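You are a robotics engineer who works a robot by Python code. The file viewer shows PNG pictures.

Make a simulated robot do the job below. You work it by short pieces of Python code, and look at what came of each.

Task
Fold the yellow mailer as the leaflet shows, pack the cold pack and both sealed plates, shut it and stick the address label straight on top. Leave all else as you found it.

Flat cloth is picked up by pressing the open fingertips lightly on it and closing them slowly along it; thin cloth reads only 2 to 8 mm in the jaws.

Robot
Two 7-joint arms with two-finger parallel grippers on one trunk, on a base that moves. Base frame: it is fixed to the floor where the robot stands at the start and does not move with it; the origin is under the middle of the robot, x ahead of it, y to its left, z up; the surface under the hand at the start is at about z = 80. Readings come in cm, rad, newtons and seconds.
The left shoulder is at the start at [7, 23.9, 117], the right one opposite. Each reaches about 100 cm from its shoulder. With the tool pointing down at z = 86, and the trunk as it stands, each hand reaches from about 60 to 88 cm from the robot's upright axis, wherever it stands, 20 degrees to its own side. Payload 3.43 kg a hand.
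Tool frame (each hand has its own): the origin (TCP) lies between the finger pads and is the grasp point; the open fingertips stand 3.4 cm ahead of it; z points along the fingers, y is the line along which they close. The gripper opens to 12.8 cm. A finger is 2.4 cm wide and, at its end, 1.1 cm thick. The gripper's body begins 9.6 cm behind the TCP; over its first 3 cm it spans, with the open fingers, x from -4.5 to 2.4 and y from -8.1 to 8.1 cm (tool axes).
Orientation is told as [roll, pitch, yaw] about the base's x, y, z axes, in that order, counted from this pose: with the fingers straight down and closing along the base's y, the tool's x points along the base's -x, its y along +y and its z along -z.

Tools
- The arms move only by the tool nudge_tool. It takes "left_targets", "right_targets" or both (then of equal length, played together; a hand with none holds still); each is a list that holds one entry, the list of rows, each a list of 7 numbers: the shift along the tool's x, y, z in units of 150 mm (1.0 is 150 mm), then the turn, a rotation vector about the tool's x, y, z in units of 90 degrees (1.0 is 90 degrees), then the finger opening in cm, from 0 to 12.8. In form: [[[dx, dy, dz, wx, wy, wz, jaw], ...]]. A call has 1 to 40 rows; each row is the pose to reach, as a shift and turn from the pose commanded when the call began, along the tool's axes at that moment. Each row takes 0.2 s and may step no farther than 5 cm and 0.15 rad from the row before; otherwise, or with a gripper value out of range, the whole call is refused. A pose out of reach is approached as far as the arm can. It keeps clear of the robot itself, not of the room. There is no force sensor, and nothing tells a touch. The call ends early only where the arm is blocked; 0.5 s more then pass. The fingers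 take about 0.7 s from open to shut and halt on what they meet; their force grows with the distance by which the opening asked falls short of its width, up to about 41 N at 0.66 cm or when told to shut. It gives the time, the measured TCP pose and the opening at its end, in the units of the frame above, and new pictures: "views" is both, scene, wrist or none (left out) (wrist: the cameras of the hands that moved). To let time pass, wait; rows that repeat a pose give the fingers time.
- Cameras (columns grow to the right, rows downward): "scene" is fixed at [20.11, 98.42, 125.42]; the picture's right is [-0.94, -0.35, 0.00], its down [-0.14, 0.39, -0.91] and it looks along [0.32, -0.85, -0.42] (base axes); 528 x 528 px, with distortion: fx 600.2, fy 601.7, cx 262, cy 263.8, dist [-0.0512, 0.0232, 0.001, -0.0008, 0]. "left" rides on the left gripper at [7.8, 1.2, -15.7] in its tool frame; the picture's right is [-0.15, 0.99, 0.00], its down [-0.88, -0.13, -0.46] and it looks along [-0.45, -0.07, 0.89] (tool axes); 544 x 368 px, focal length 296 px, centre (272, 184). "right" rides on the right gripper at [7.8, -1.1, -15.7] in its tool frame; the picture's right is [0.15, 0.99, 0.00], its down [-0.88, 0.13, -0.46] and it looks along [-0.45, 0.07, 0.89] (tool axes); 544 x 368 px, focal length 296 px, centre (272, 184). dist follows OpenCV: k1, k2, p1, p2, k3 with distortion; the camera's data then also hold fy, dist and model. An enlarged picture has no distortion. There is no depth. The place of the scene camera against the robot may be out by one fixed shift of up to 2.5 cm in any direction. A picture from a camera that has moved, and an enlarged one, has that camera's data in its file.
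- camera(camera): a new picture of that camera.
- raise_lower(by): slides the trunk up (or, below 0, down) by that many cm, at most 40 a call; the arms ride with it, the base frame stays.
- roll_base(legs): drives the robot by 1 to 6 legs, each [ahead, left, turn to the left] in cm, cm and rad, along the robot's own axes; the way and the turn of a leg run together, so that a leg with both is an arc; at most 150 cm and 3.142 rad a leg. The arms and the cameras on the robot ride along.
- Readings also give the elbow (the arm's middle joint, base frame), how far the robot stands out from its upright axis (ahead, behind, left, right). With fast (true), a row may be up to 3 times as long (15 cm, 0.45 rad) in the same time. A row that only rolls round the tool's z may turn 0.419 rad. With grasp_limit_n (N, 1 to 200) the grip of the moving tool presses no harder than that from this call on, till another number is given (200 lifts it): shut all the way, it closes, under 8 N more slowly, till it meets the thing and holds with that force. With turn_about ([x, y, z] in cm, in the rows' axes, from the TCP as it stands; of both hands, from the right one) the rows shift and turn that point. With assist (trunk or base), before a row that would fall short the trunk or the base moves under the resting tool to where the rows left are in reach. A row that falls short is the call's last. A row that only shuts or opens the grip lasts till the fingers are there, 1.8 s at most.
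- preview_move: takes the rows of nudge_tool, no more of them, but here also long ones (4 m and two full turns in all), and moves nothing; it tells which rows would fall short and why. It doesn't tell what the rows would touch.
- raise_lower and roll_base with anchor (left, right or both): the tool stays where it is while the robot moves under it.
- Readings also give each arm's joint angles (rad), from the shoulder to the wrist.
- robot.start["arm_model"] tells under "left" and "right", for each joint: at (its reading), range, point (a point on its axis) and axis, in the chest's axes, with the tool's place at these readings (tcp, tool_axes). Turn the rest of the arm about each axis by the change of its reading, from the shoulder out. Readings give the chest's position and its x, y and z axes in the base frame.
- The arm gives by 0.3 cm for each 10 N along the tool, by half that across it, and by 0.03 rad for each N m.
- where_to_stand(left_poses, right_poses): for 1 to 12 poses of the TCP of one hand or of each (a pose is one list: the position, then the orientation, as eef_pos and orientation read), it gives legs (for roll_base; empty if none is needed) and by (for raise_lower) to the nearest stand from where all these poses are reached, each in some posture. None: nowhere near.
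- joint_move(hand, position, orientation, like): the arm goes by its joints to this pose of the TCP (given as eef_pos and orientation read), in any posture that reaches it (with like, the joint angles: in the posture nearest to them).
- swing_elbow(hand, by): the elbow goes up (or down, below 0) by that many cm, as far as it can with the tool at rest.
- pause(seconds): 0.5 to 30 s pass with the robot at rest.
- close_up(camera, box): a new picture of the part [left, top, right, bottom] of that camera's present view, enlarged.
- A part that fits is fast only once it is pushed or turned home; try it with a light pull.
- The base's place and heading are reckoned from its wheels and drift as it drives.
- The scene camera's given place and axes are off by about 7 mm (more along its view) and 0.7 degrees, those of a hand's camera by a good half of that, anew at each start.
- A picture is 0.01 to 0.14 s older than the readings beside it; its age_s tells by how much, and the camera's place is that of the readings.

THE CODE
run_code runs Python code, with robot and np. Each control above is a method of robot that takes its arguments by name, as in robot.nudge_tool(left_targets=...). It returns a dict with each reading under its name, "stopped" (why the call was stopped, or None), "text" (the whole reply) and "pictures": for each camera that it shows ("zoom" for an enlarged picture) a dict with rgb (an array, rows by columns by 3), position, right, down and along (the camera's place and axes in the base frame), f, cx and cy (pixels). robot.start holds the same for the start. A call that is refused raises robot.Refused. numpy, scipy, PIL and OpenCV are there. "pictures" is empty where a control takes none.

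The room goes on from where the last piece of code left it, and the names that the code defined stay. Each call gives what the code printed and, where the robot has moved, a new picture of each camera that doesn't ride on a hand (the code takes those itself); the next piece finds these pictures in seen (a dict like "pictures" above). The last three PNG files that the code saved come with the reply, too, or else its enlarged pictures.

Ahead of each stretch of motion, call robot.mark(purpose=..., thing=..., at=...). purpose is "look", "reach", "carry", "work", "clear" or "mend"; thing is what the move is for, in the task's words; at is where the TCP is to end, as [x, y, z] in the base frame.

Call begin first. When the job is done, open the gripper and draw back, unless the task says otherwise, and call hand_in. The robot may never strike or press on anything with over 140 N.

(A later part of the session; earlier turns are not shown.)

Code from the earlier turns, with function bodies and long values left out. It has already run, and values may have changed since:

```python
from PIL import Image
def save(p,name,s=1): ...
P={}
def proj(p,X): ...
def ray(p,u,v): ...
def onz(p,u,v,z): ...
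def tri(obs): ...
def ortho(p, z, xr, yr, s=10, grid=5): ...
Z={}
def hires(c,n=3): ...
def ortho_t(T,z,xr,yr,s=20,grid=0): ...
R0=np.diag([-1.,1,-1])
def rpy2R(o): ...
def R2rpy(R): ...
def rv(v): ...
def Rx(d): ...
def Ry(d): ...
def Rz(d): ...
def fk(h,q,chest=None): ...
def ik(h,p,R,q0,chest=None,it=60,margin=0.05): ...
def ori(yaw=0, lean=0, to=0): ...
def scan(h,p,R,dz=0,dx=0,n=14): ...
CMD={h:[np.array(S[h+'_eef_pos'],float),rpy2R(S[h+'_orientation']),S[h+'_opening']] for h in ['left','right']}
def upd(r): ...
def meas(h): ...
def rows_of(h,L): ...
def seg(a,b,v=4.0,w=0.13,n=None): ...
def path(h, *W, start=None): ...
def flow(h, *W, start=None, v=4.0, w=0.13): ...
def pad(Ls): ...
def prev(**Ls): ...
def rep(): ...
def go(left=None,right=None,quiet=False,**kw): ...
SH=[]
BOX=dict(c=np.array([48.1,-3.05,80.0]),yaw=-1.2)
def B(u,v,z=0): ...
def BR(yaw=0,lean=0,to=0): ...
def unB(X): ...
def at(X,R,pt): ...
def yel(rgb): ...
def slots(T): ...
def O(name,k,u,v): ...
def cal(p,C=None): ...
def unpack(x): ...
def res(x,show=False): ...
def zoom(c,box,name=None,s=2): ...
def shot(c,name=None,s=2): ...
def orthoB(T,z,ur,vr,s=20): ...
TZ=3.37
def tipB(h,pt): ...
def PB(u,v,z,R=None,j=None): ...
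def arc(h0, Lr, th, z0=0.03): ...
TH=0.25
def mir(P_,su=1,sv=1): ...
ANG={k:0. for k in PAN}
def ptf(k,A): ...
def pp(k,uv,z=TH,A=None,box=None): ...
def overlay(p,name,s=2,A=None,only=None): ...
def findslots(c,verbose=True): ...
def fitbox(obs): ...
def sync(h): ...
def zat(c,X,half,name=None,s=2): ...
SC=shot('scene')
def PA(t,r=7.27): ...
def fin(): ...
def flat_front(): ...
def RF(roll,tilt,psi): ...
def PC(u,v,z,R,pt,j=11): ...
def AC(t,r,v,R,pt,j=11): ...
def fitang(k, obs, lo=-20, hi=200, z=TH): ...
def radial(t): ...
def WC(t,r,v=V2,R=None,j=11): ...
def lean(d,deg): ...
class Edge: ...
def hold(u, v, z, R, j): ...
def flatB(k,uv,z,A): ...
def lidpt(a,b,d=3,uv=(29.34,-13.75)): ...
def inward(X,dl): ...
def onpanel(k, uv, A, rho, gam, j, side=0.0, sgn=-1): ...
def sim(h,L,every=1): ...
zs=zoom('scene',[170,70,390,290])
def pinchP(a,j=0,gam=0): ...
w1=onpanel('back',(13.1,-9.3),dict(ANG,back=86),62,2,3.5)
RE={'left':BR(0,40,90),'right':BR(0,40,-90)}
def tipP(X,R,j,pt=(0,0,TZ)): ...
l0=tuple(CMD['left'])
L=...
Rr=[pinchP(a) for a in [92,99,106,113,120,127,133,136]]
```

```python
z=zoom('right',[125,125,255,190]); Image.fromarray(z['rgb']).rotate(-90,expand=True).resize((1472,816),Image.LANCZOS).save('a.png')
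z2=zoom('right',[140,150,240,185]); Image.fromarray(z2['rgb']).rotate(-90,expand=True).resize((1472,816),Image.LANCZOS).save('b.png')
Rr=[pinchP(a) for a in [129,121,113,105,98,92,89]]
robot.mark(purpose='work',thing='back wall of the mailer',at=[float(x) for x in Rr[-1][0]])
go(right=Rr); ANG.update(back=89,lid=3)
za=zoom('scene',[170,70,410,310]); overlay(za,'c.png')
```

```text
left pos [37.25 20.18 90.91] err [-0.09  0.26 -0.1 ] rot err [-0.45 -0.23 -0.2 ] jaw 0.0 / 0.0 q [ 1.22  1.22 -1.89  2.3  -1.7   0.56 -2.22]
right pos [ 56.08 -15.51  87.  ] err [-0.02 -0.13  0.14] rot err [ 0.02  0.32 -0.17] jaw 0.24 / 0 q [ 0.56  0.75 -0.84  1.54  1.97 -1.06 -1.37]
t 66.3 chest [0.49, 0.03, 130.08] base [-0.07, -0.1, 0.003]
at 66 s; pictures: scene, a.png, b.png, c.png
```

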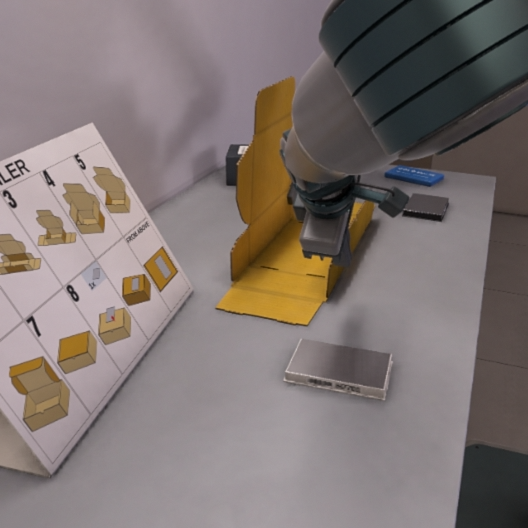

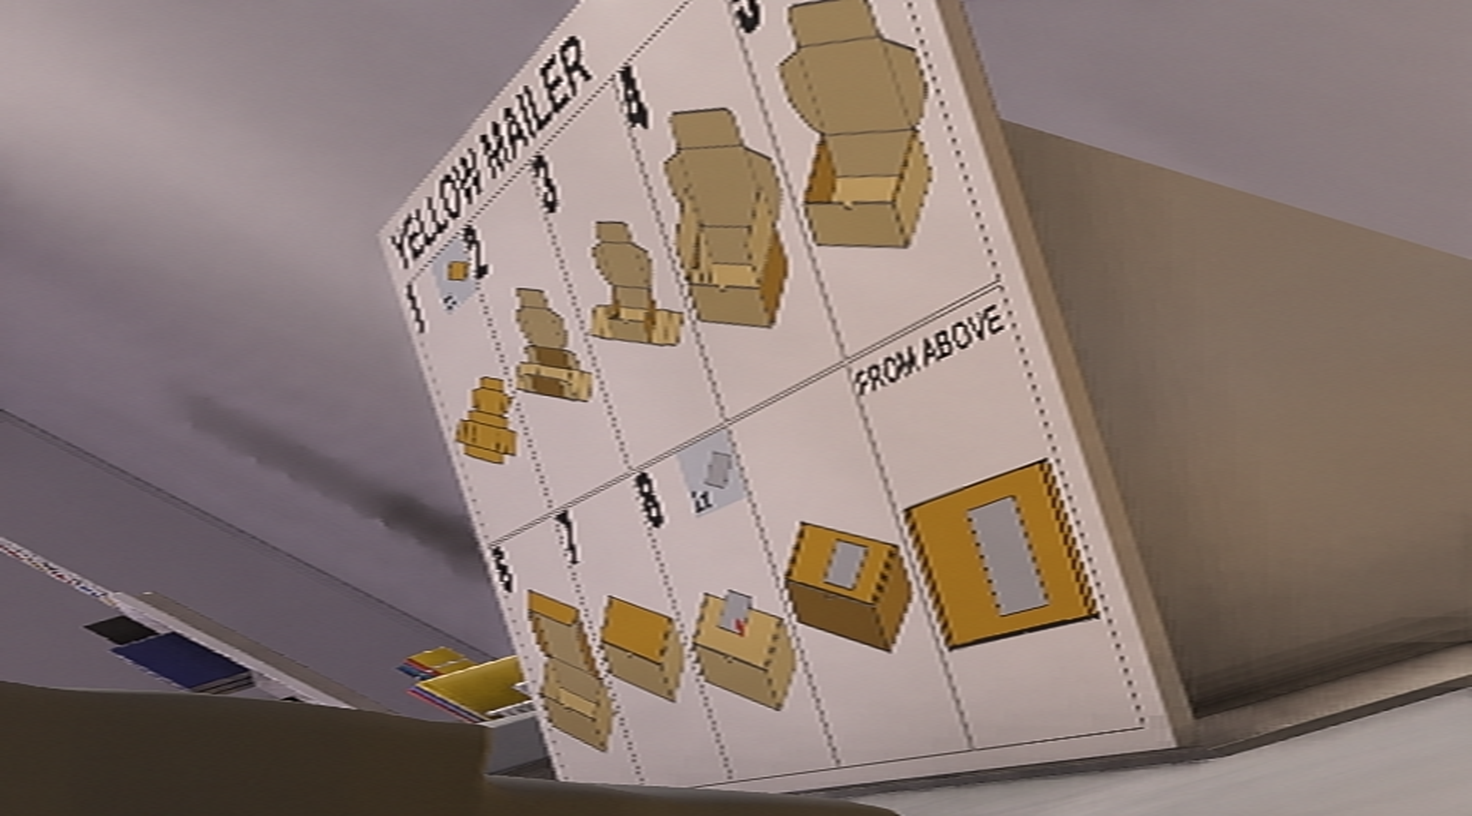

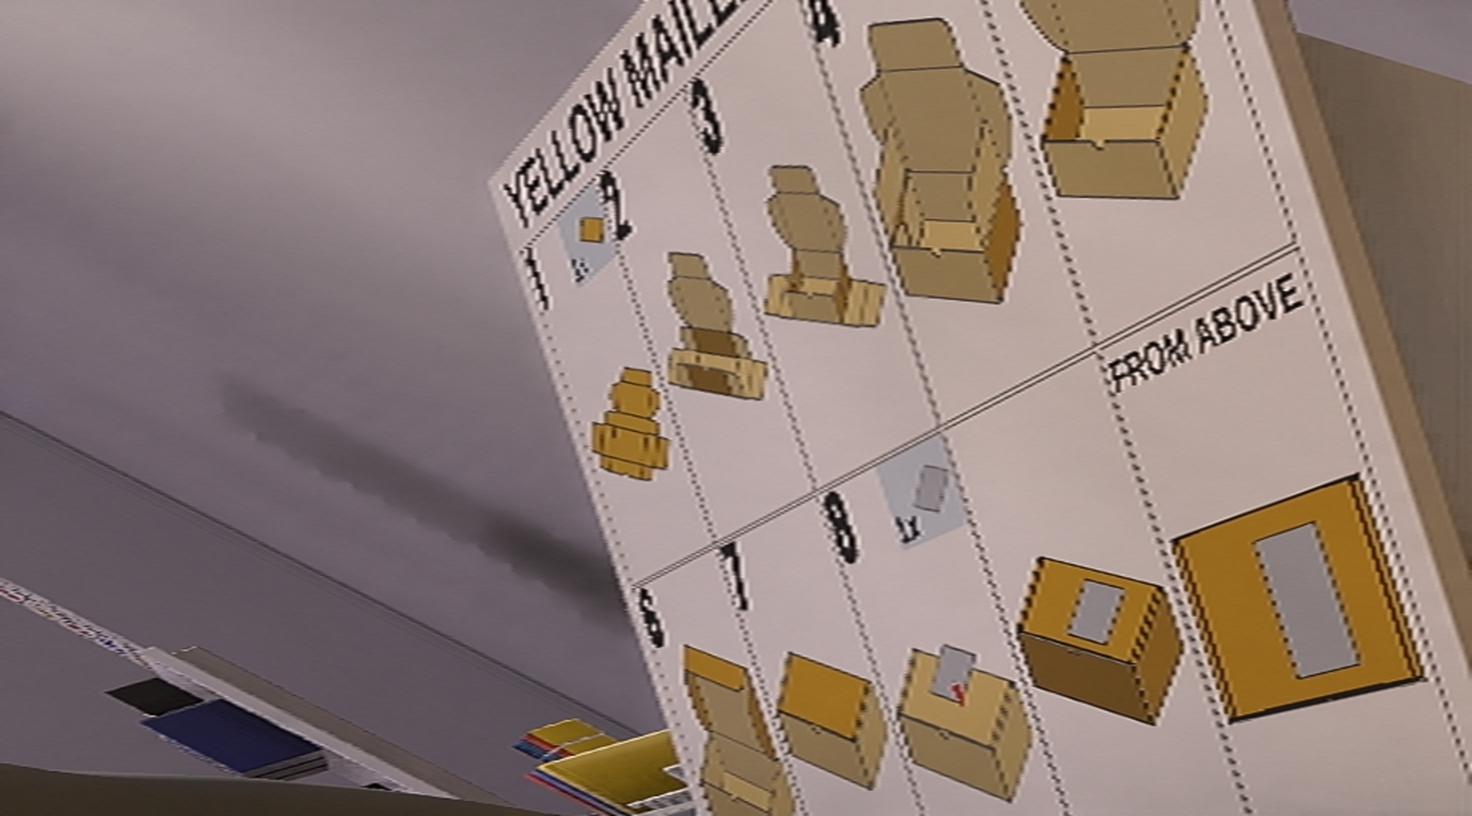

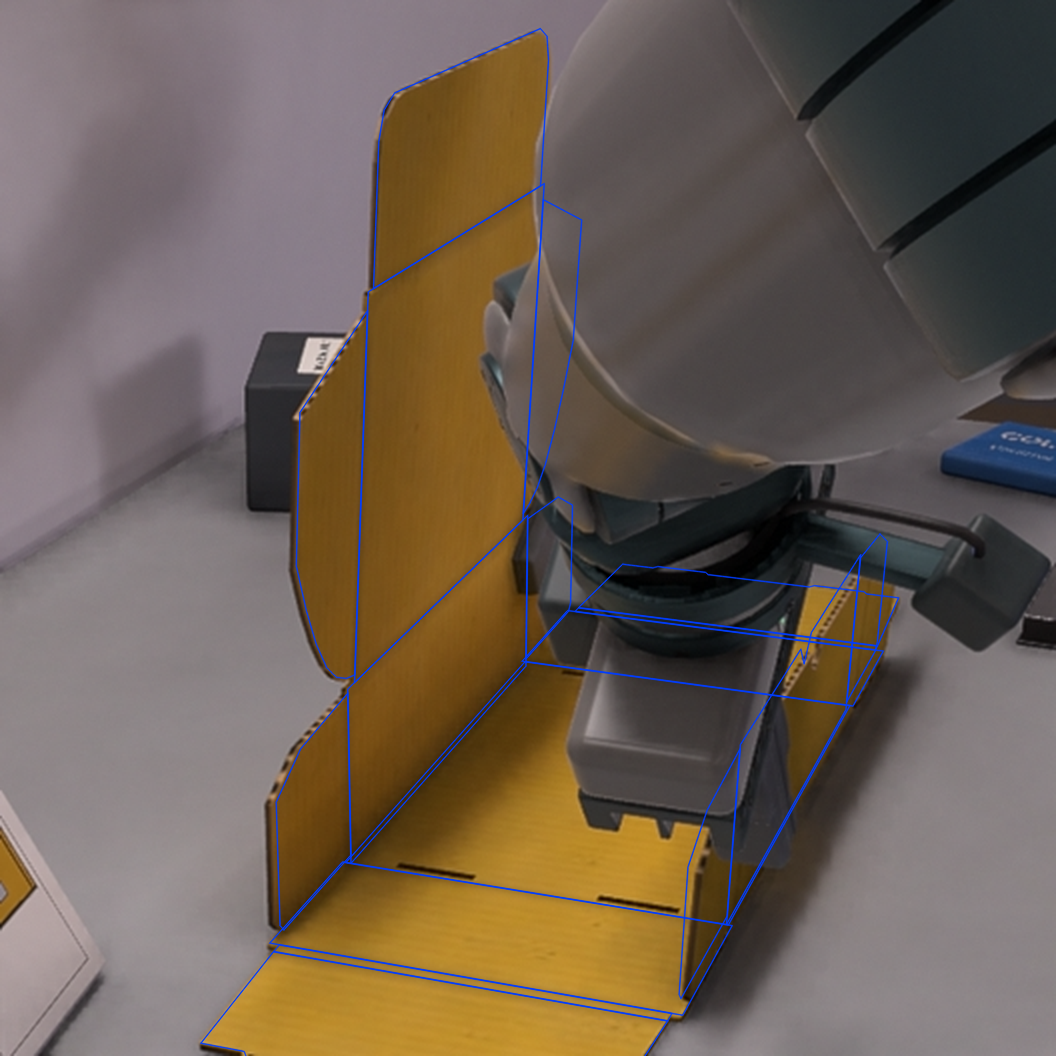

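```python
FC=np.array([[sx*1.2,sy*a,TZ-b] for sx in(1,-1) for sy in(1,-1) for a,b in [(.9,0),(1.1,.6)]])
def earP(h,fb,phi,rc=5.3,z=2.4,R=None):
    s=1 if h=='left' else -1; su=-1 if fb=='F' else 1; R=RE[h] if R is None else R; f=np.radians(phi)
    d=np.array([-su*np.sin(f),s*np.cos(f),0]); n=np.array([-su*np.cos(f),-s*np.sin(f),0])
    off=((FC-[0,0,TZ])@R.T@Rz(BOX['yaw'])@n).max()
    return tipP(np.array([7.88*su,11.8*s,z])+rc*d-(off+TH/2)*n,R,0)
RE={'left':BR(0,40,90),'right':BR(0,40,-90)}
L=flow('left',tipP((-10.6,18.5,4.5),RE['left'],0),earP('left','F',-8),v=3)+[earP('left','F',f) for f in [5,20,36,52,68,84,100,114,126,135,139]]
robot.mark(purpose='work',thing='front left ear of the mailer',at=[float(x) for x in L[-1][0]])
if prev(left=L):
    go(left=L); ANG['eFL']=136
    pl_=shot('left'); overlay(pl_,'a.png'); pr_=shot('right'); overlay(pr_,'b.png')
```

```text
preview 14 every row is in reach
left pos [44.8   7.75 84.95] err [0.15 0.   0.04] rot err [-0.22 -0.29 -0.08] jaw 0.0 / 0 q [ 1.14  0.82 -1.82  2.05 -1.89  0.55 -1.92]
right pos [ 56.11 -15.55  87.  ] err [ 0.01 -0.17  0.14] rot err [0.02 0.29 0.12] jaw 0.24 / 0 q [ 0.57  0.76 -0.84  1.54  1.97 -1.06 -1.37]
t 69.7 chest [0.41, 0.01, 129.81] base [-0.07, -0.1, 0.003]
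at 70 s; pictures: scene, a.png, b.png
```

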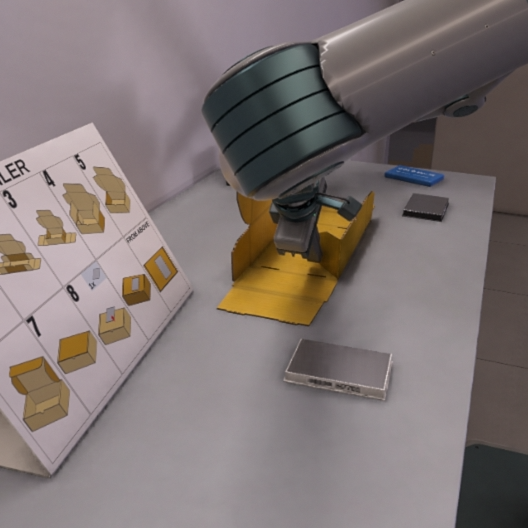

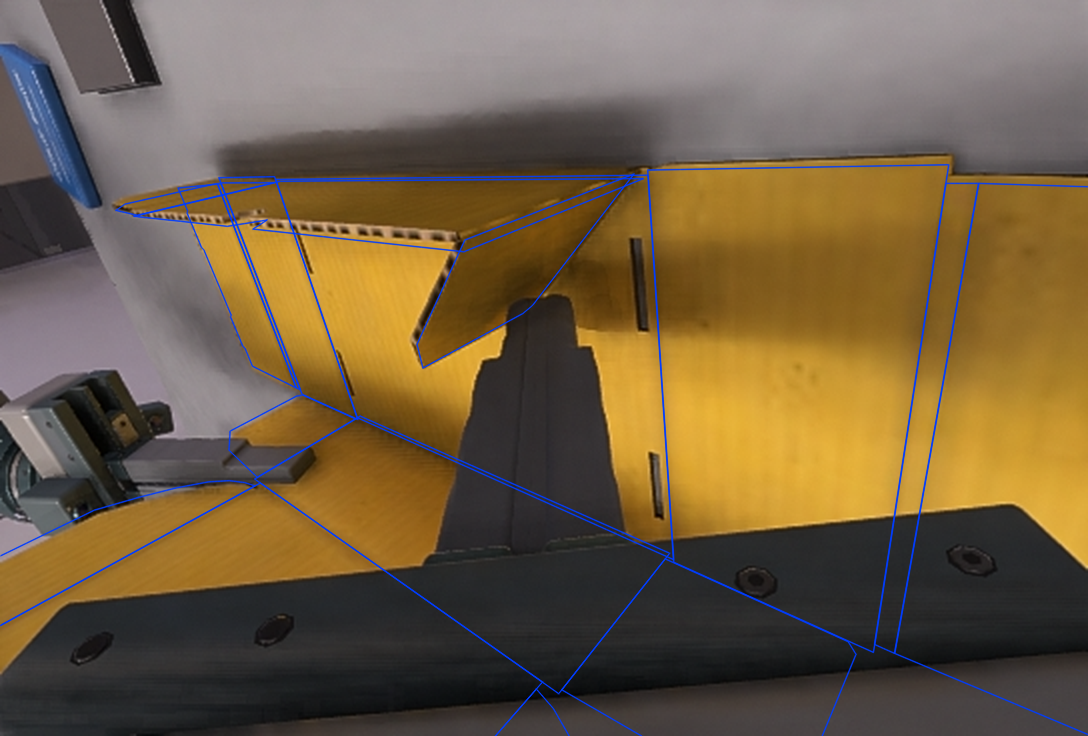

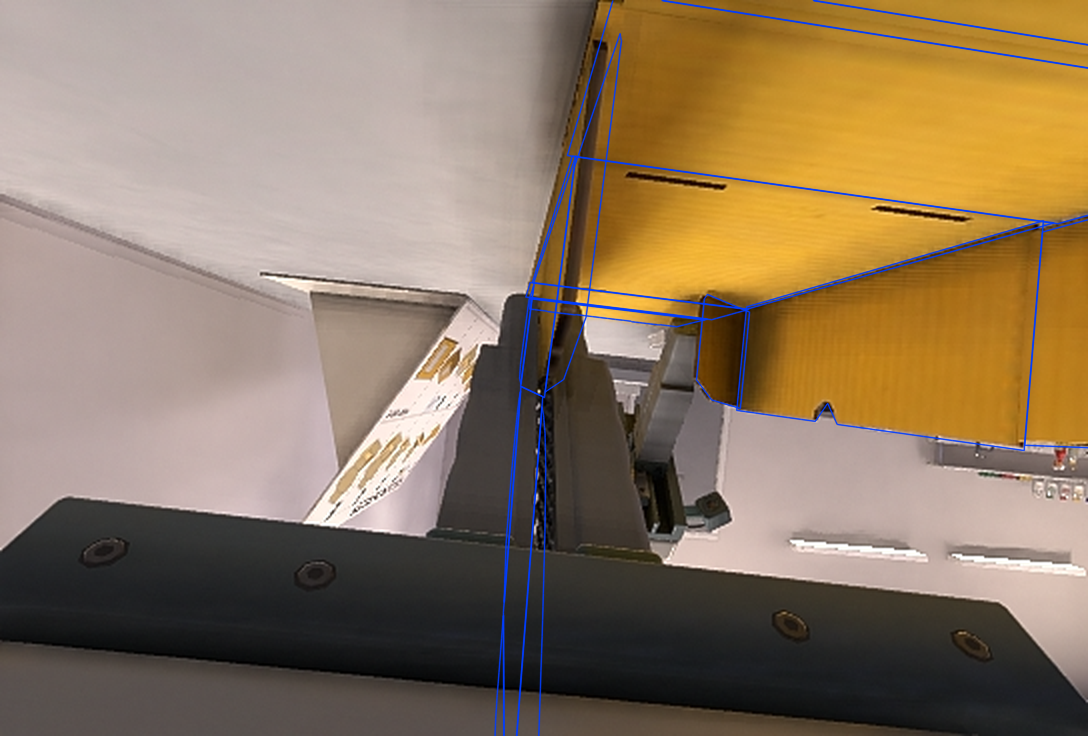

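```python
pk=[p for p in SH if p['cam']=='right'][-2]
top,e=tri([(SC,92.5,123.3),(pk,158/2,300/2)]); print('leaflet top corner',unB(top),e)
b1=onz(SC,193,292,79.95); b2=onz(SC,52,476,79.95); print(unB(b1),unB(b2))
nl=np.cross(b2-b1,top-b1); nl/=np.linalg.norm(nl); nl*=-np.sign(nl[0])
HP=np.array([[x,y,z] for x in(-2.4,2.4) for y in(-6.6,6.6) for z in(-9.6,-15)]+[[-4.5,y,z] for y in(-2,2) for z in(-9.6,-15)]+[[x,y,TZ] for x in(-1.2,1.2) for y in(-1.1,1.1)]+[[x,y,z] for x in(7,11) for y in(-2.6,2.6) for z in(-15,-19)]+[[6*np.cos(a),6*np.sin(a),-24] for a in np.arange(0,6.2,.8)])
def leafgap(L): return min((((p+HP@R.T)-b1)@nl).min() for p,R,j in L)
La=[earP('left','F',f) for f in [128,112,96,80]]
Lb=flow('left',tipP((2,19,2.6),RE['left'],0),tipP((6.5,21.4,2.8),RE['left'],0),tipP((9.6,20.6,2.8),RE['left'],0),earP('left','B',-6),start=La[-1],v=3)
print('gap',leafgap(Lb))
robot.mark(purpose='reach',thing='back left ear of the mailer',at=[float(x) for x in Lb[-1][0]])
go(left=La+Lb[:2]); ANG['eFL']=90; pl_=shot('left'); overlay(pl_,'a.png')
```

```text
leaflet top corner [27.99 25.05 26.29] [array([-0. ,  0.2]), array([-0.2,  0.1])]
[13.   23.92  0.02] [ 9.02 65.25  0.02]
gap 3.007542223718822
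left pos [48.73 16.93 85.02] err [ 0.13 -0.05 -0.04] rot err [-0.51 -0.18 -0.14] jaw 0.0 / 0.0 q [ 1.17  0.96 -1.81  1.92 -1.43  0.56 -2.47]
right pos [ 56.09 -15.52  87.  ] err [-0.01 -0.14  0.14] rot err [ 0.02  0.37 -0.13] jaw 0.24 / 0 q [ 0.56  0.76 -0.84  1.54  1.97 -1.06 -1.37]
t 71.4 chest [0.39, 0.09, 129.93] base [-0.07, -0.1, 0.003]
at 71 s; pictures: scene, a.png
```

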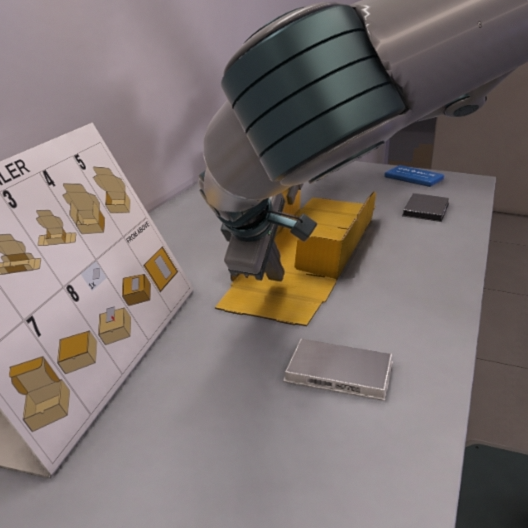

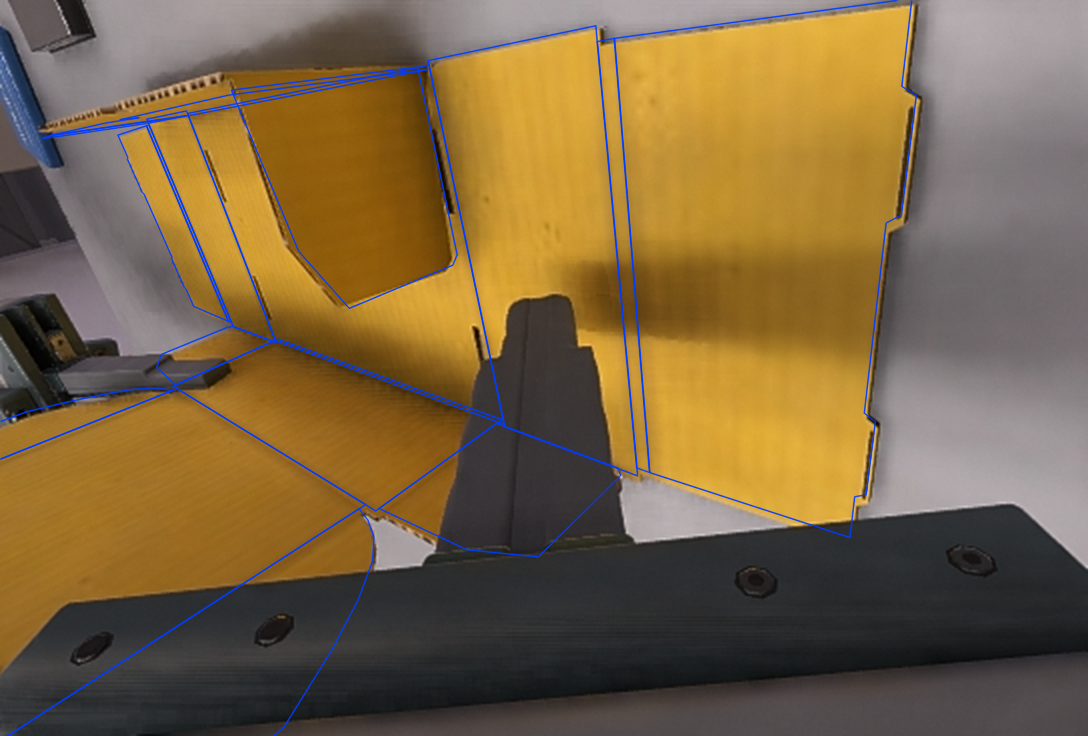

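```python
ANG.update(eFL=92,front=88)
L=Lb[2:]+[earP('left','B',f,rc=5.3+.45*min(1,f/100)) for f in [6,20,36,52,68,84,100,114,126,133,136]]
robot.mark(purpose='work',thing='back left ear of the mailer',at=[float(x) for x in L[-1][0]])
if prev(left=L):
    go(left=L); ANG['eBL']=134
    overlay(shot('left'),'a.png'); overlay(shot('right'),'b.png')
```

```text
preview 16 every row is in reach
left pos [50.77  7.9  84.83] err [ 0.01  0.2  -0.08] rot err [-0.11 -0.17 -0.08] jaw 0.0 / 0 q [ 1.23  0.75 -1.87  1.88 -1.6   0.51 -2.17]
right pos [ 56.04 -15.5   87.  ] err [-0.06 -0.12  0.14] rot err [ 0.03  0.48 -0.04] jaw 0.24 / 0 q [ 0.56  0.75 -0.84  1.54  1.97 -1.06 -1.37]
t 74.9 chest [0.43, -0.09, 130.07] base [-0.07, -0.1, 0.003]
at 75 s; pictures: scene, a.png, b.png
```

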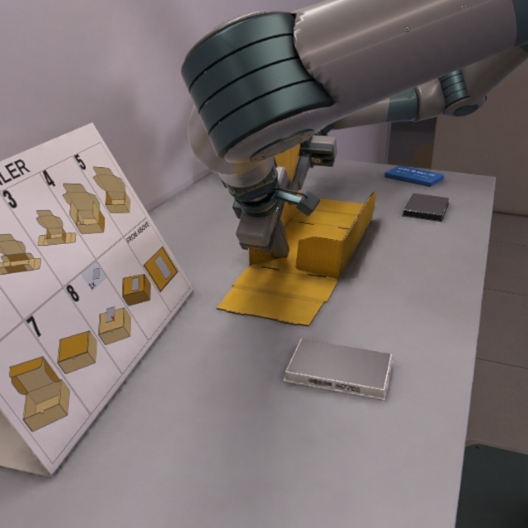

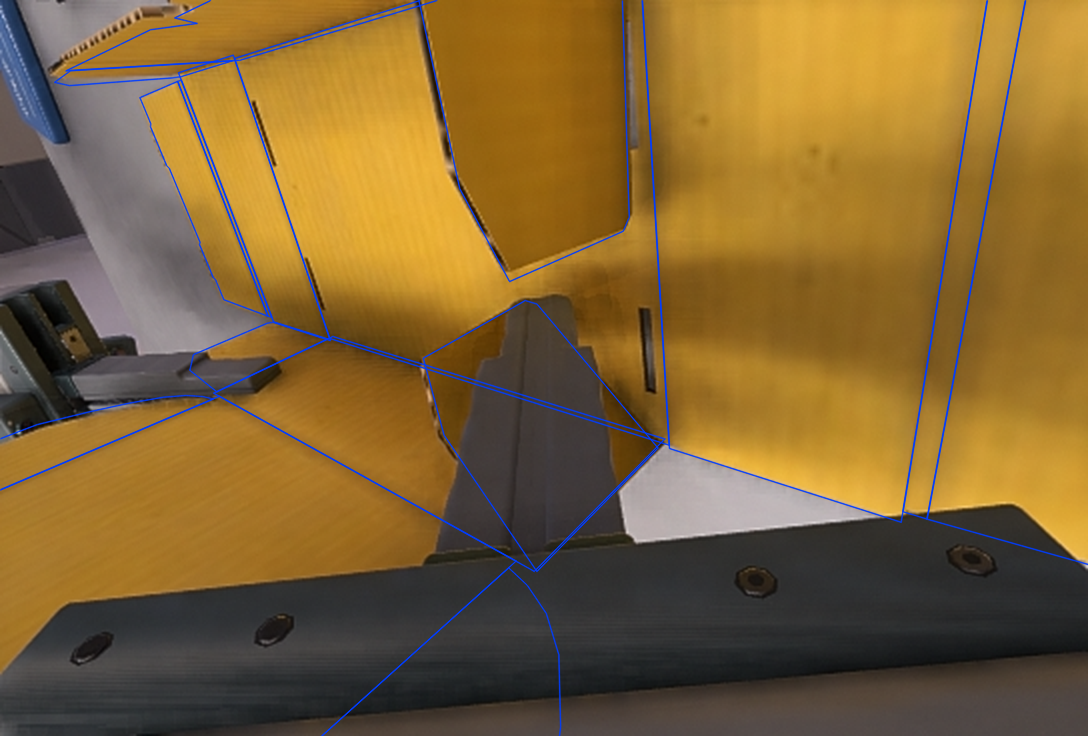

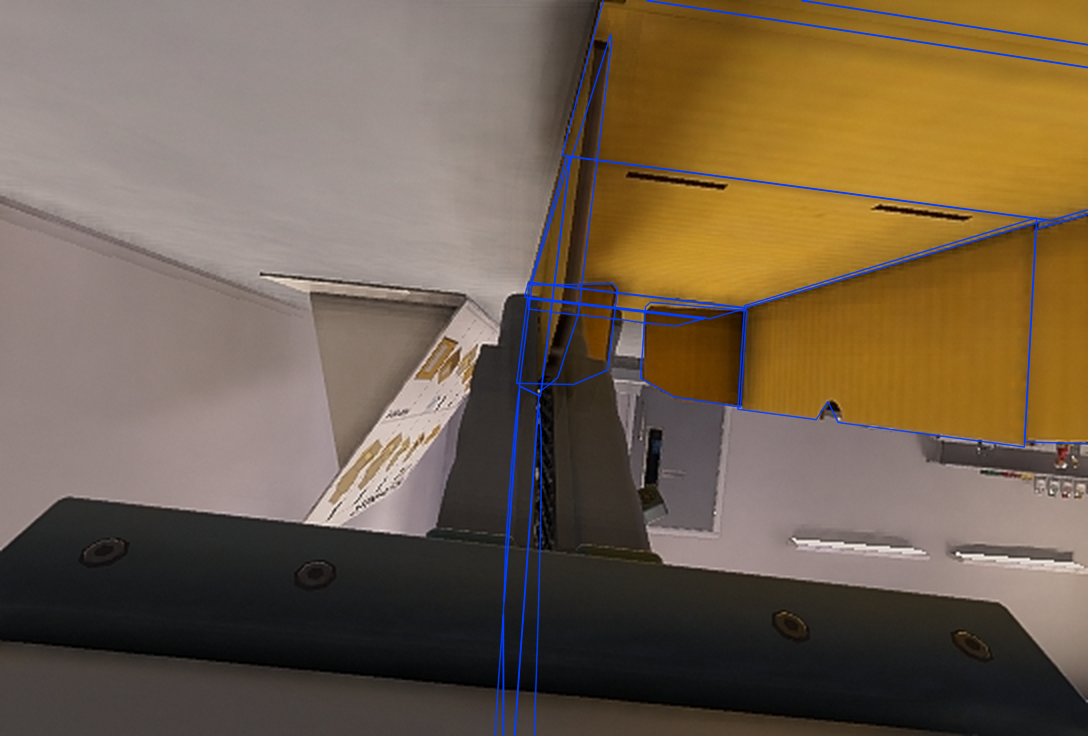

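```python
RHL=BR(0,25,90)
La=[earP('left','B',f,rc=5.6,z=z) for f,z in [(124,2.6),(108,3.2),(92,4.2),(82,5.6)]]
L=La+flow('left',tipP((1.4,14,9.3),BR(0,36,90),0),tipP((.3,8.5,9),BR(0,29,90),0),hold(0,4.8,3,RHL,0),hold(0,4,.8,RHL,0),start=La[-1],v=3.5)+[hold(0,4,.2,RHL,0),hold(0,4,-.35,RHL,0)]
robot.mark(purpose='reach',thing='base of the mailer',at=[float(x) for x in L[-1][0]])
if prev(left=L):
    go(left=L); ANG['eBL']=90
    overlay(shot('left'),'a.png')
    # right lets go and draws back along its fingers
    r0=tuple(CMD['right']); 
    Rr=[(r0[0],r0[1],3.0),(r0[0]-r0[1][:,2]*2,r0[1],3),(r0[0]-r0[1][:,2]*6,r0[1],3),(r0[0]-r0[1][:,2]*10.5,r0[1],3)]
    robot.mark(purpose='clear',thing='back wall of the mailer',at=[float(x) for x in Rr[-1][0]])
    go(right=Rr); pr_=shot('right'); overlay(pr_,'b.png'); overlay(zoom('scene',[170,70,410,310]),'c.png')
```

```text
preview 12 every row is in reach
left pos [47.98  2.19 83.7 ] err [ 0.01 -0.07  0.73] rot err [-0.5  -0.29 -0.31] jaw 0.0 / 0 q [ 1.28  0.54 -1.92  1.94 -1.99  0.77 -1.62]
right pos [ 56.03 -15.51  87.  ] err [-0.07 -0.13  0.14] rot err [ 0.07  0.15 -0.24] jaw 0.24 / 0 q [ 0.56  0.75 -0.84  1.54  1.97 -1.05 -1.37]
t 77.5 chest [0.35, -0.09, 130.14] base [-0.07, -0.09, 0.003]
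left pos [47.99  2.18 83.68] err [ 0.02 -0.08  0.71] rot err [-0.5  -0.12 -0.2 ] jaw 0.0 / 0 q [ 1.28  0.54 -1.92  1.94 -1.99  0.77 -1.62]
right pos [ 56.14 -24.93  91.93] err [-0.12 -0.28  0.15] rot err [0.01 0.1  0.17] jaw 3.03 / 3 q [ 0.58  0.9  -0.76  1.52  2.1  -1.2  -1.44]
t 79.2 chest [0.3, -0.08, 129.94] base [-0.07, -0.1, 0.003]
at 79 s; pictures: scene, a.png, b.png, c.png
```

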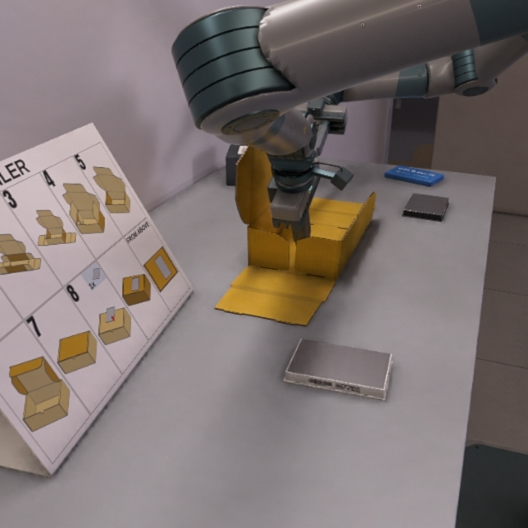

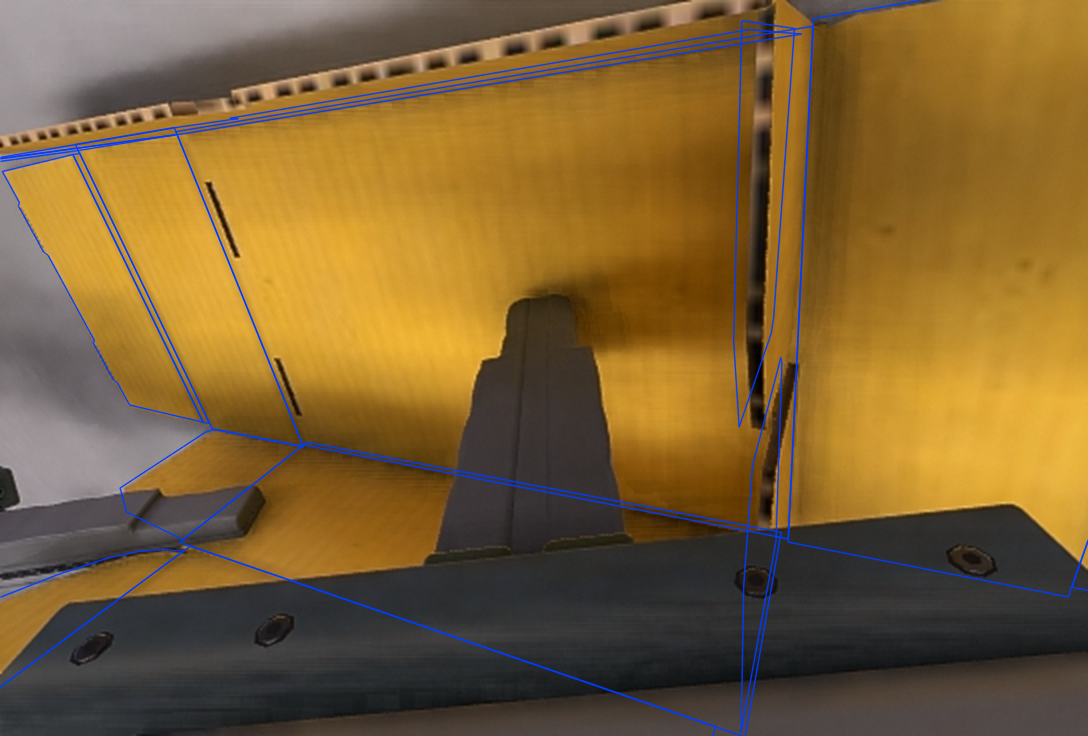

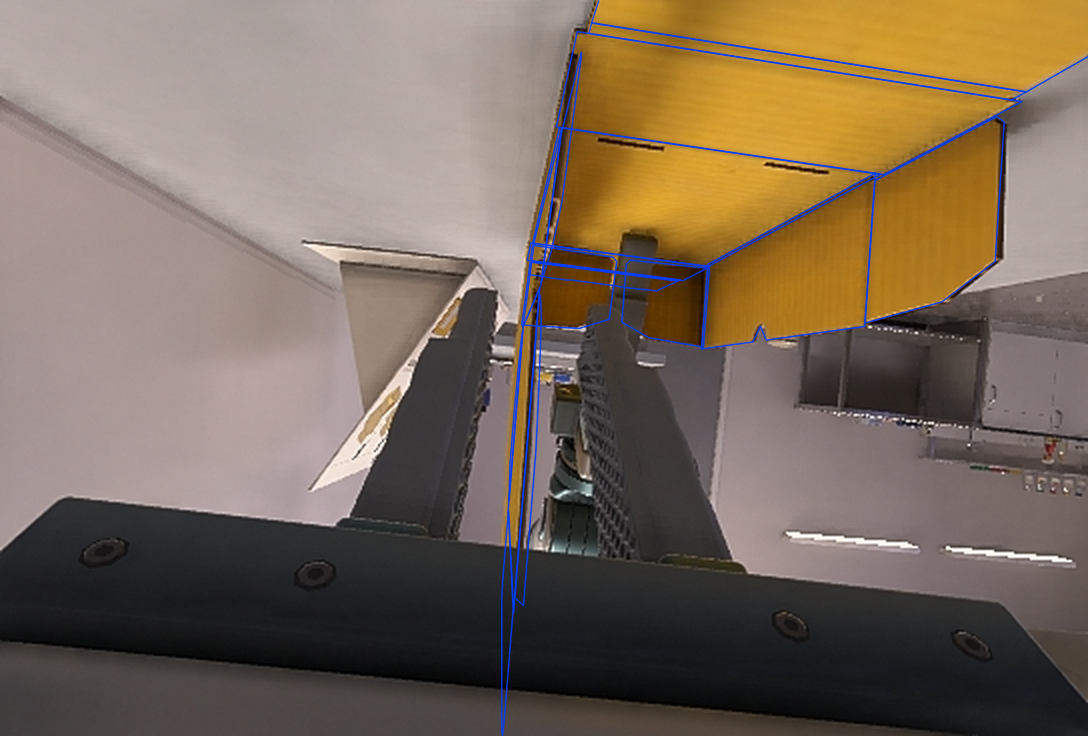

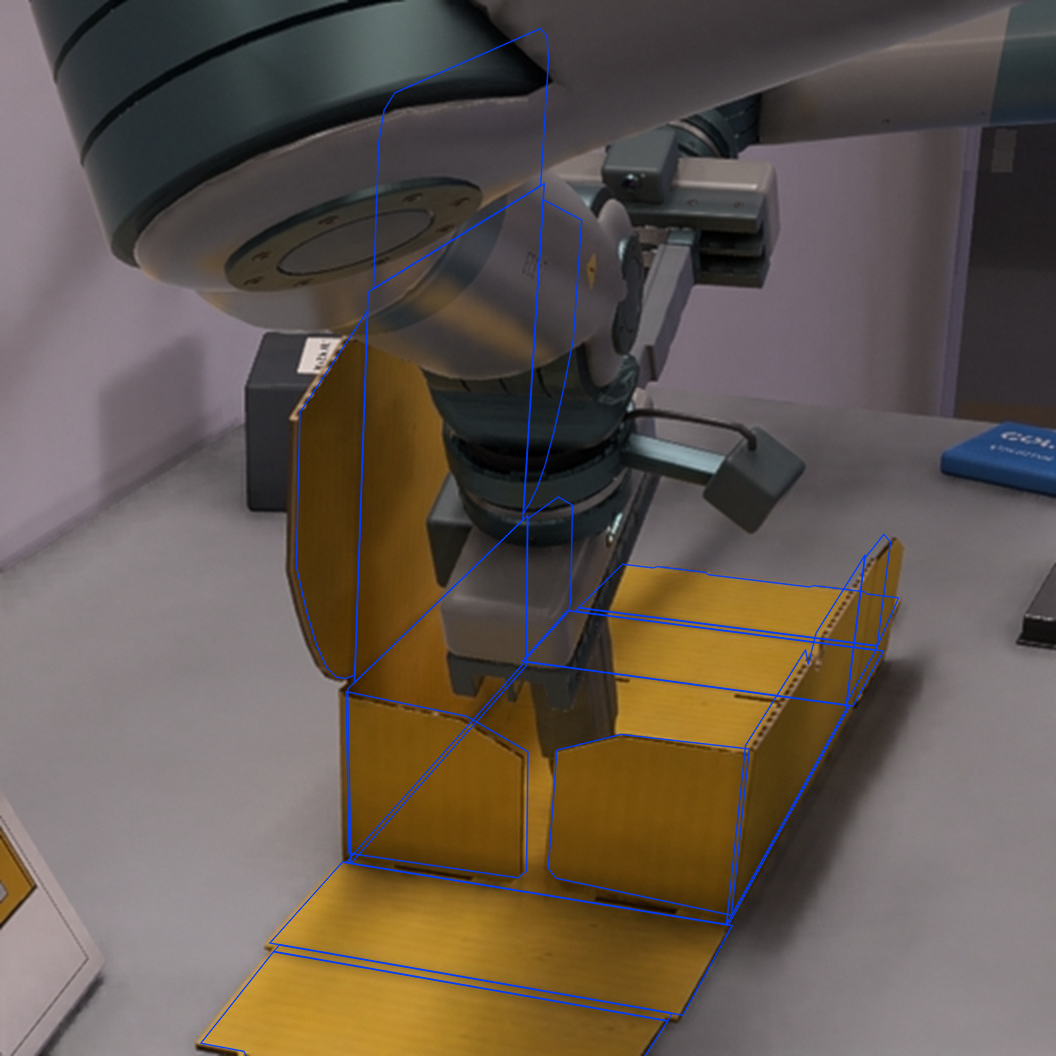

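```python
CMD['right'][0]=CMD['right'][0]+[-.03,-.21,.13]
ANG.update(back=88.5,lid=3,front=87.5,eFL=90.5,eBL=88.5)
pl0=cal(dict(P['left'],cam='left')); sl=cal(Z['sl'])
for a,b in [((524,79),(2,552)),((522,171),(84,513))]:
    X,e=tri([(sl,a[0]/2,a[1]/2),(pl0,b[0]/2,b[1]/2)]); print(X,unB(X),e)
Lb=flow('right',tipP((9.5,-21.5,8),Rz(BOX['yaw'])@lean([0,-1],50)@Rz(40)@R0,1),tipP((9.9,-19.5,3.6),RE['right'],0),earP('right','B',-7),v=3)
Lb+=[earP('right','B',f,rc=5.3+.45*min(1,f/100)) for f in [6,20,36,52,68,84,100,114,126,134,138]]
print(np.min([np.linalg.norm((p+HP@R.T)-X,axis=1).min() for p,R,j in Lb]))
sim('right',Lb,6); prev(right=Lb)
```

```text
[ 67.45 -45.64  87.63] [ 19.12 -42.62   7.7 ] [array([-2. , -1.3]), array([-0.2, -0.7])]
[ 65.1  -38.49  87.57] [ 16.83 -35.44   7.64] [array([-1.5, -1. ]), array([-0.2, -0.6])]
4.859622013119223
0 err 0.000 q [ 0.6   0.91 -0.78  1.51  2.09 -1.19 -1.32] elbow [ 24.66 -56.23 108.14] wrist [  8.23 -42.94  23.57]
6 err 0.000 q [ 0.73  0.94 -0.95  1.51  1.99 -1.15 -0.53] elbow [ 26.54 -56.94 111.01] wrist [  9.44 -42.23  25.32]
12 err 0.000 q [ 0.83  0.9  -1.13  1.55  1.8  -1.07  0.35] elbow [ 29.11 -55.57 111.5 ] wrist [  9.9  -36.82  24.25]
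18 err 0.000 q [ 0.75  0.95 -1.18  1.79  1.66 -0.93  0.54] elbow [ 26.47 -56.94 110.94] wrist [  3.14 -32.36  23.06]
24 err 0.000 q [ 0.78  0.85 -1.22  1.84  1.52 -0.92  0.72] elbow [ 29.14 -53.97 109.02] wrist [  2.93 -25.85  23.06]
preview 25 every row is in reach
at 79 s; pictures: scene
```

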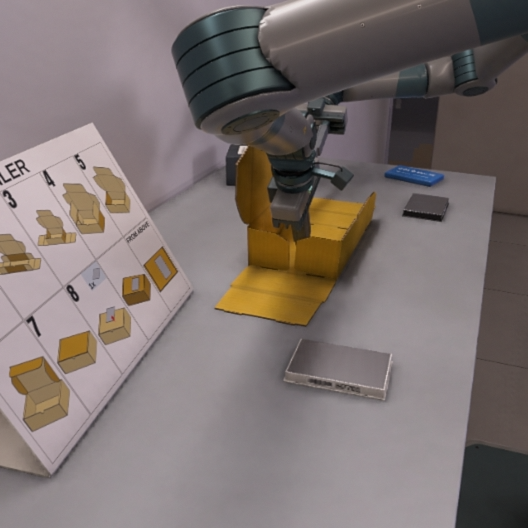

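```python
robot.mark(purpose='work',thing='back right ear of the mailer',at=[float(x) for x in Lb[-1][0]])
go(right=Lb); ANG['eBR']=134
overlay(shot('right'),'a.png'); overlay(shot('left'),'b.png')
```

```text
left pos [47.99  2.18 83.68] err [ 0.02 -0.08  0.71] rot err [-0.55 -0.12 -0.2 ] jaw 0.0 / 0 q [ 1.28  0.54 -1.92  1.94 -1.99  0.77 -1.62]
right pos [ 51.03 -13.87  84.87] err [ 0.   -0.04 -0.04] rot err [-0.18  0.23 -0.02] jaw 0.0 / 0 q [ 0.77  0.85 -1.2   1.85  1.51 -0.93  0.74]
t 84.6 chest [0.28, -0.11, 129.89] base [-0.07, -0.1, 0.003]
at 85 s; pictures: scene, a.png, b.png
```

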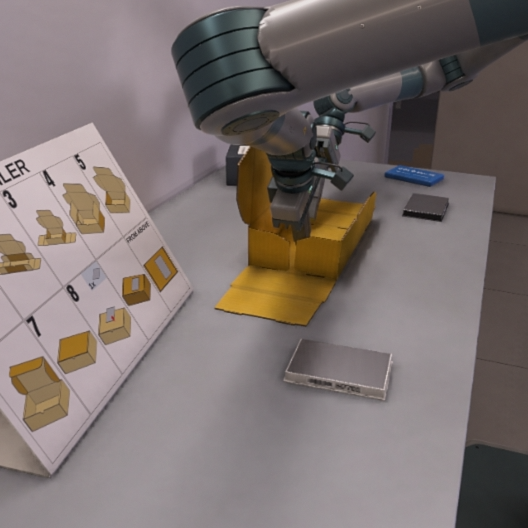

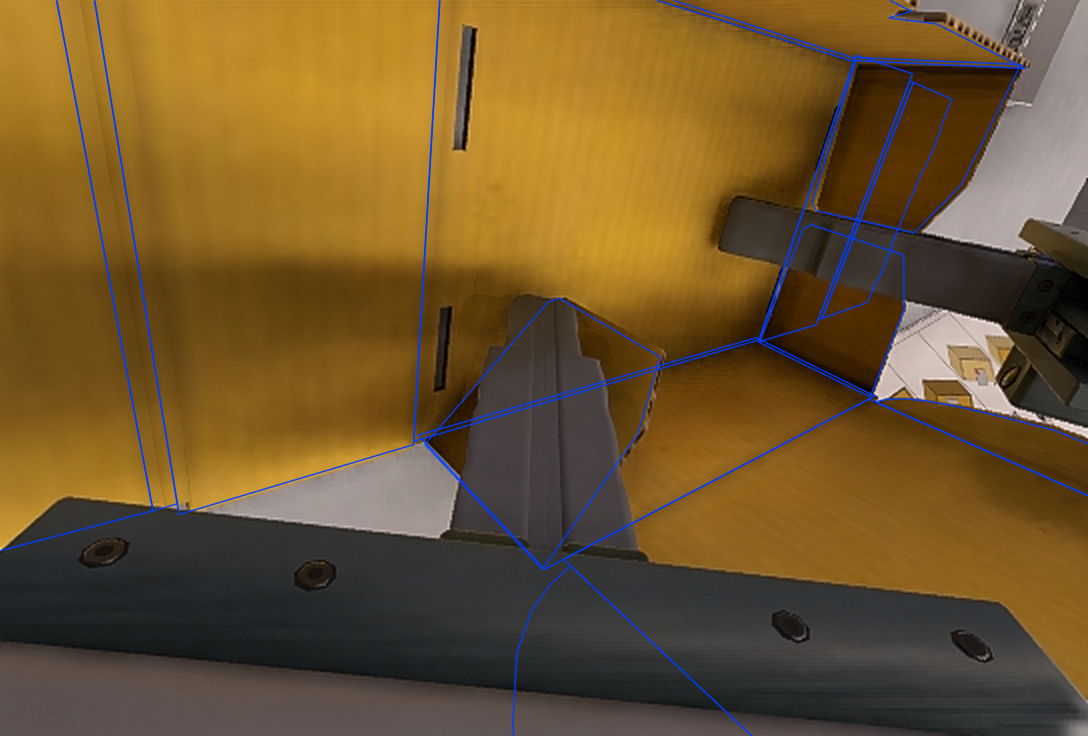

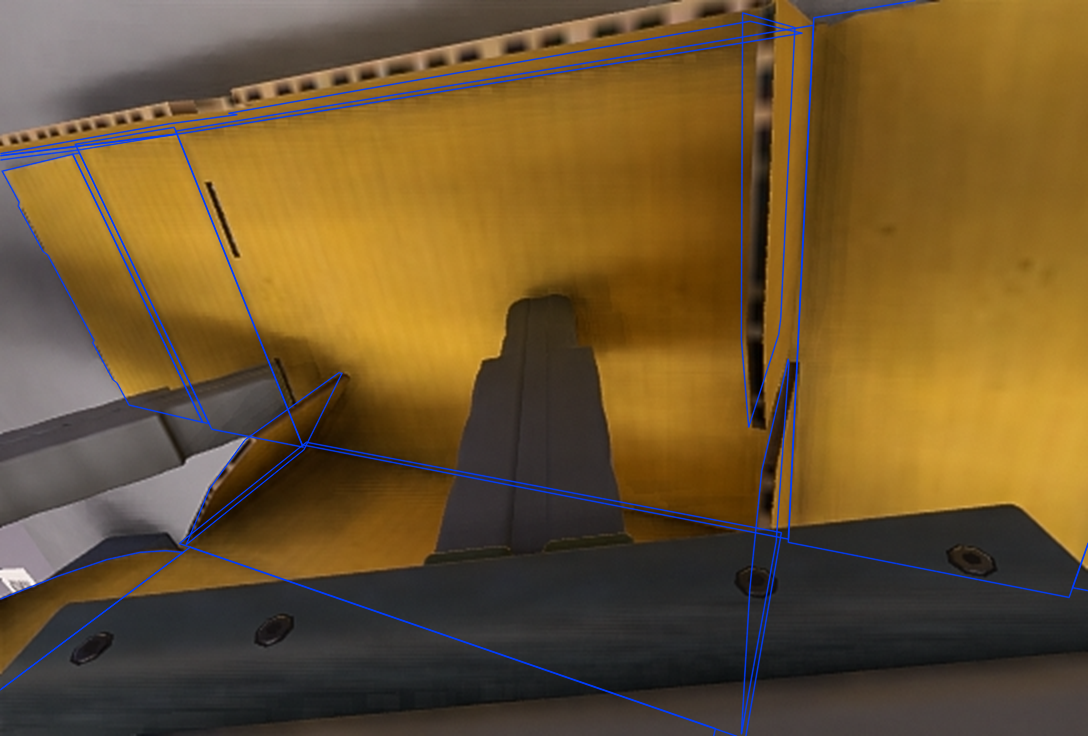

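```python
La=[earP('right','B',f,rc=5.6) for f in [126,110,94,78]]
Lb=flow('right',tipP((-2,-19,2.6),RE['right'],0),tipP((-6.5,-21.4,2.8),RE['right'],0),tipP((-9.9,-20.6,2.8),RE['right'],0),earP('right','F',-9),start=La[-1],v=3)
Lc=[earP('right','F',f) for f in [5,20,36,52,68,84,100,114,126,135,139]]
robot.mark(purpose='work',thing='front right ear of the mailer',at=[float(x) for x in Lc[-1][0]])
if prev(right=La+Lb+Lc):
    go(right=La+Lb+Lc); ANG.update(eBR=89,eFR=135)
    overlay(shot('right'),'a.png'); overlay(shot('left'),'b.png')
```

```text
preview 22 every row is in reach
left pos [48.    2.17 83.68] err [ 0.03 -0.09  0.71] rot err [-0.55 -0.12 -0.2 ] jaw 0.0 / 0 q [ 1.28  0.54 -1.92  1.94 -1.99  0.77 -1.63]
right pos [ 44.9  -14.12  84.95] err [0.09 0.01 0.04] rot err [-0.18  0.23  0.03] jaw 0.0 / 0 q [ 0.68  0.93 -1.21  2.03  1.4  -0.89  0.85]
t 89.5 chest [0.27, -0.14, 129.98] base [-0.07, -0.1, 0.003]
at 89 s; pictures: scene, a.png, b.png
```

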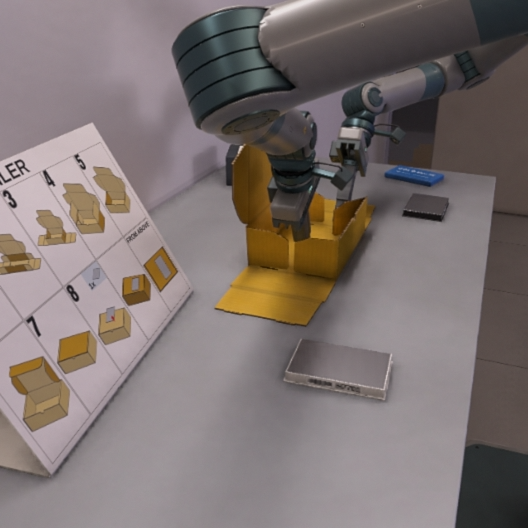

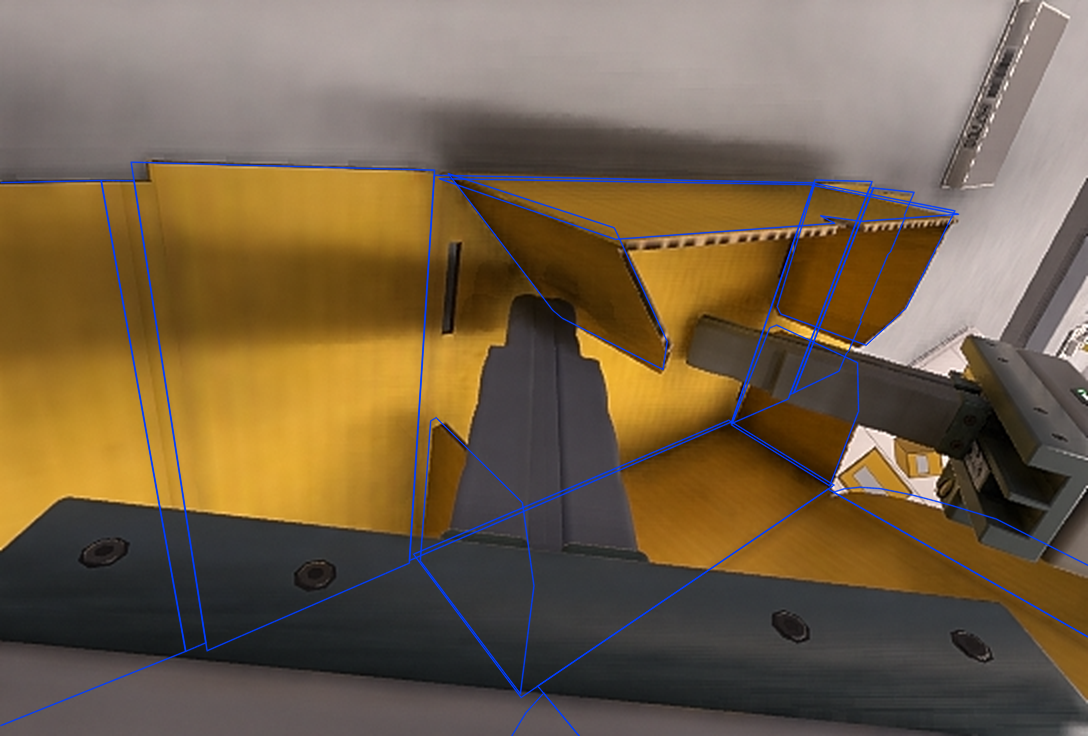

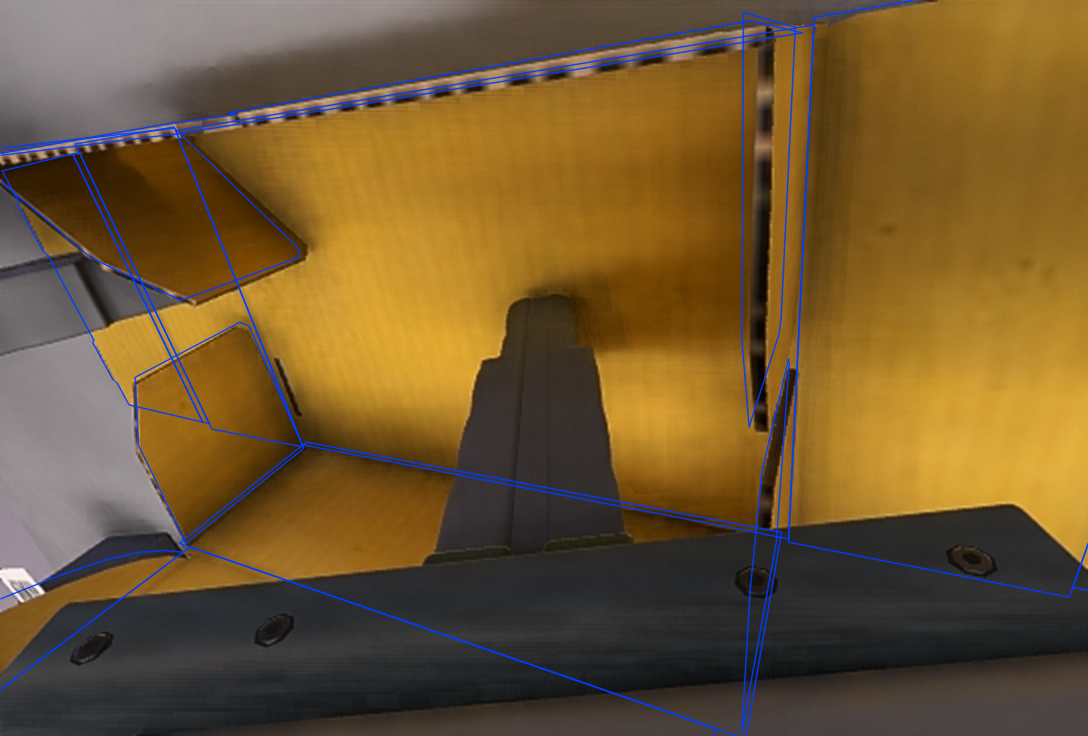

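```python
ES={'right':Edge((0,1),(-1,0),0),'left':Edge((0,-1),(-1,0),0)}
E=ES['right']; print(E.sB,E.sx,E.sl,ES['left'].sB,ES['left'].sx,ES['left'].sl)
La=[earP('right','F',f) for f in [127,111,95,79]]
Lb=flow('right',tipP((-1.2,-19,3.2),BR(0,24,-90),3),E.P((-1.15,-28.4,1.2),0,2.2,1,1),start=La[-1],v=3)
robot.mark(purpose='reach',thing='right side wall of the mailer',at=[float(x) for x in Lb[-1][0]])
if prev(right=La+Lb):
    go(right=La+Lb); ANG.update(eFR=90)
    pr_=shot('right'); overlay(pr_,'a.png'); overlay(shot('left'),'b.png'); z=zat('right',B(0,-27.7,.25),70); overlay(z,'c.png')
```

```text
-1.0 1.0 1.0 1.0 1.0 -1.0
preview 10 every row is in reach
left pos [48.01  2.17 83.68] err [ 0.04 -0.09  0.71] rot err [-0.55 -0.12 -0.2 ] jaw 0.0 / 0 q [ 1.28  0.54 -1.92  1.94 -1.99  0.77 -1.62]
right pos [ 48.24 -26.15  84.5 ] err [ 0.15  0.03 -0.21] rot err [ 0.1  -0.13 -0.05] jaw 11.01 / 11.0 q [ 0.91  0.9  -1.34  2.04  1.1  -1.45  1.08]
t 92.7 chest [0.29, -0.12, 129.98] base [-0.07, -0.1, 0.003]
at 93 s; pictures: scene, a.png, b.png, c.png
```

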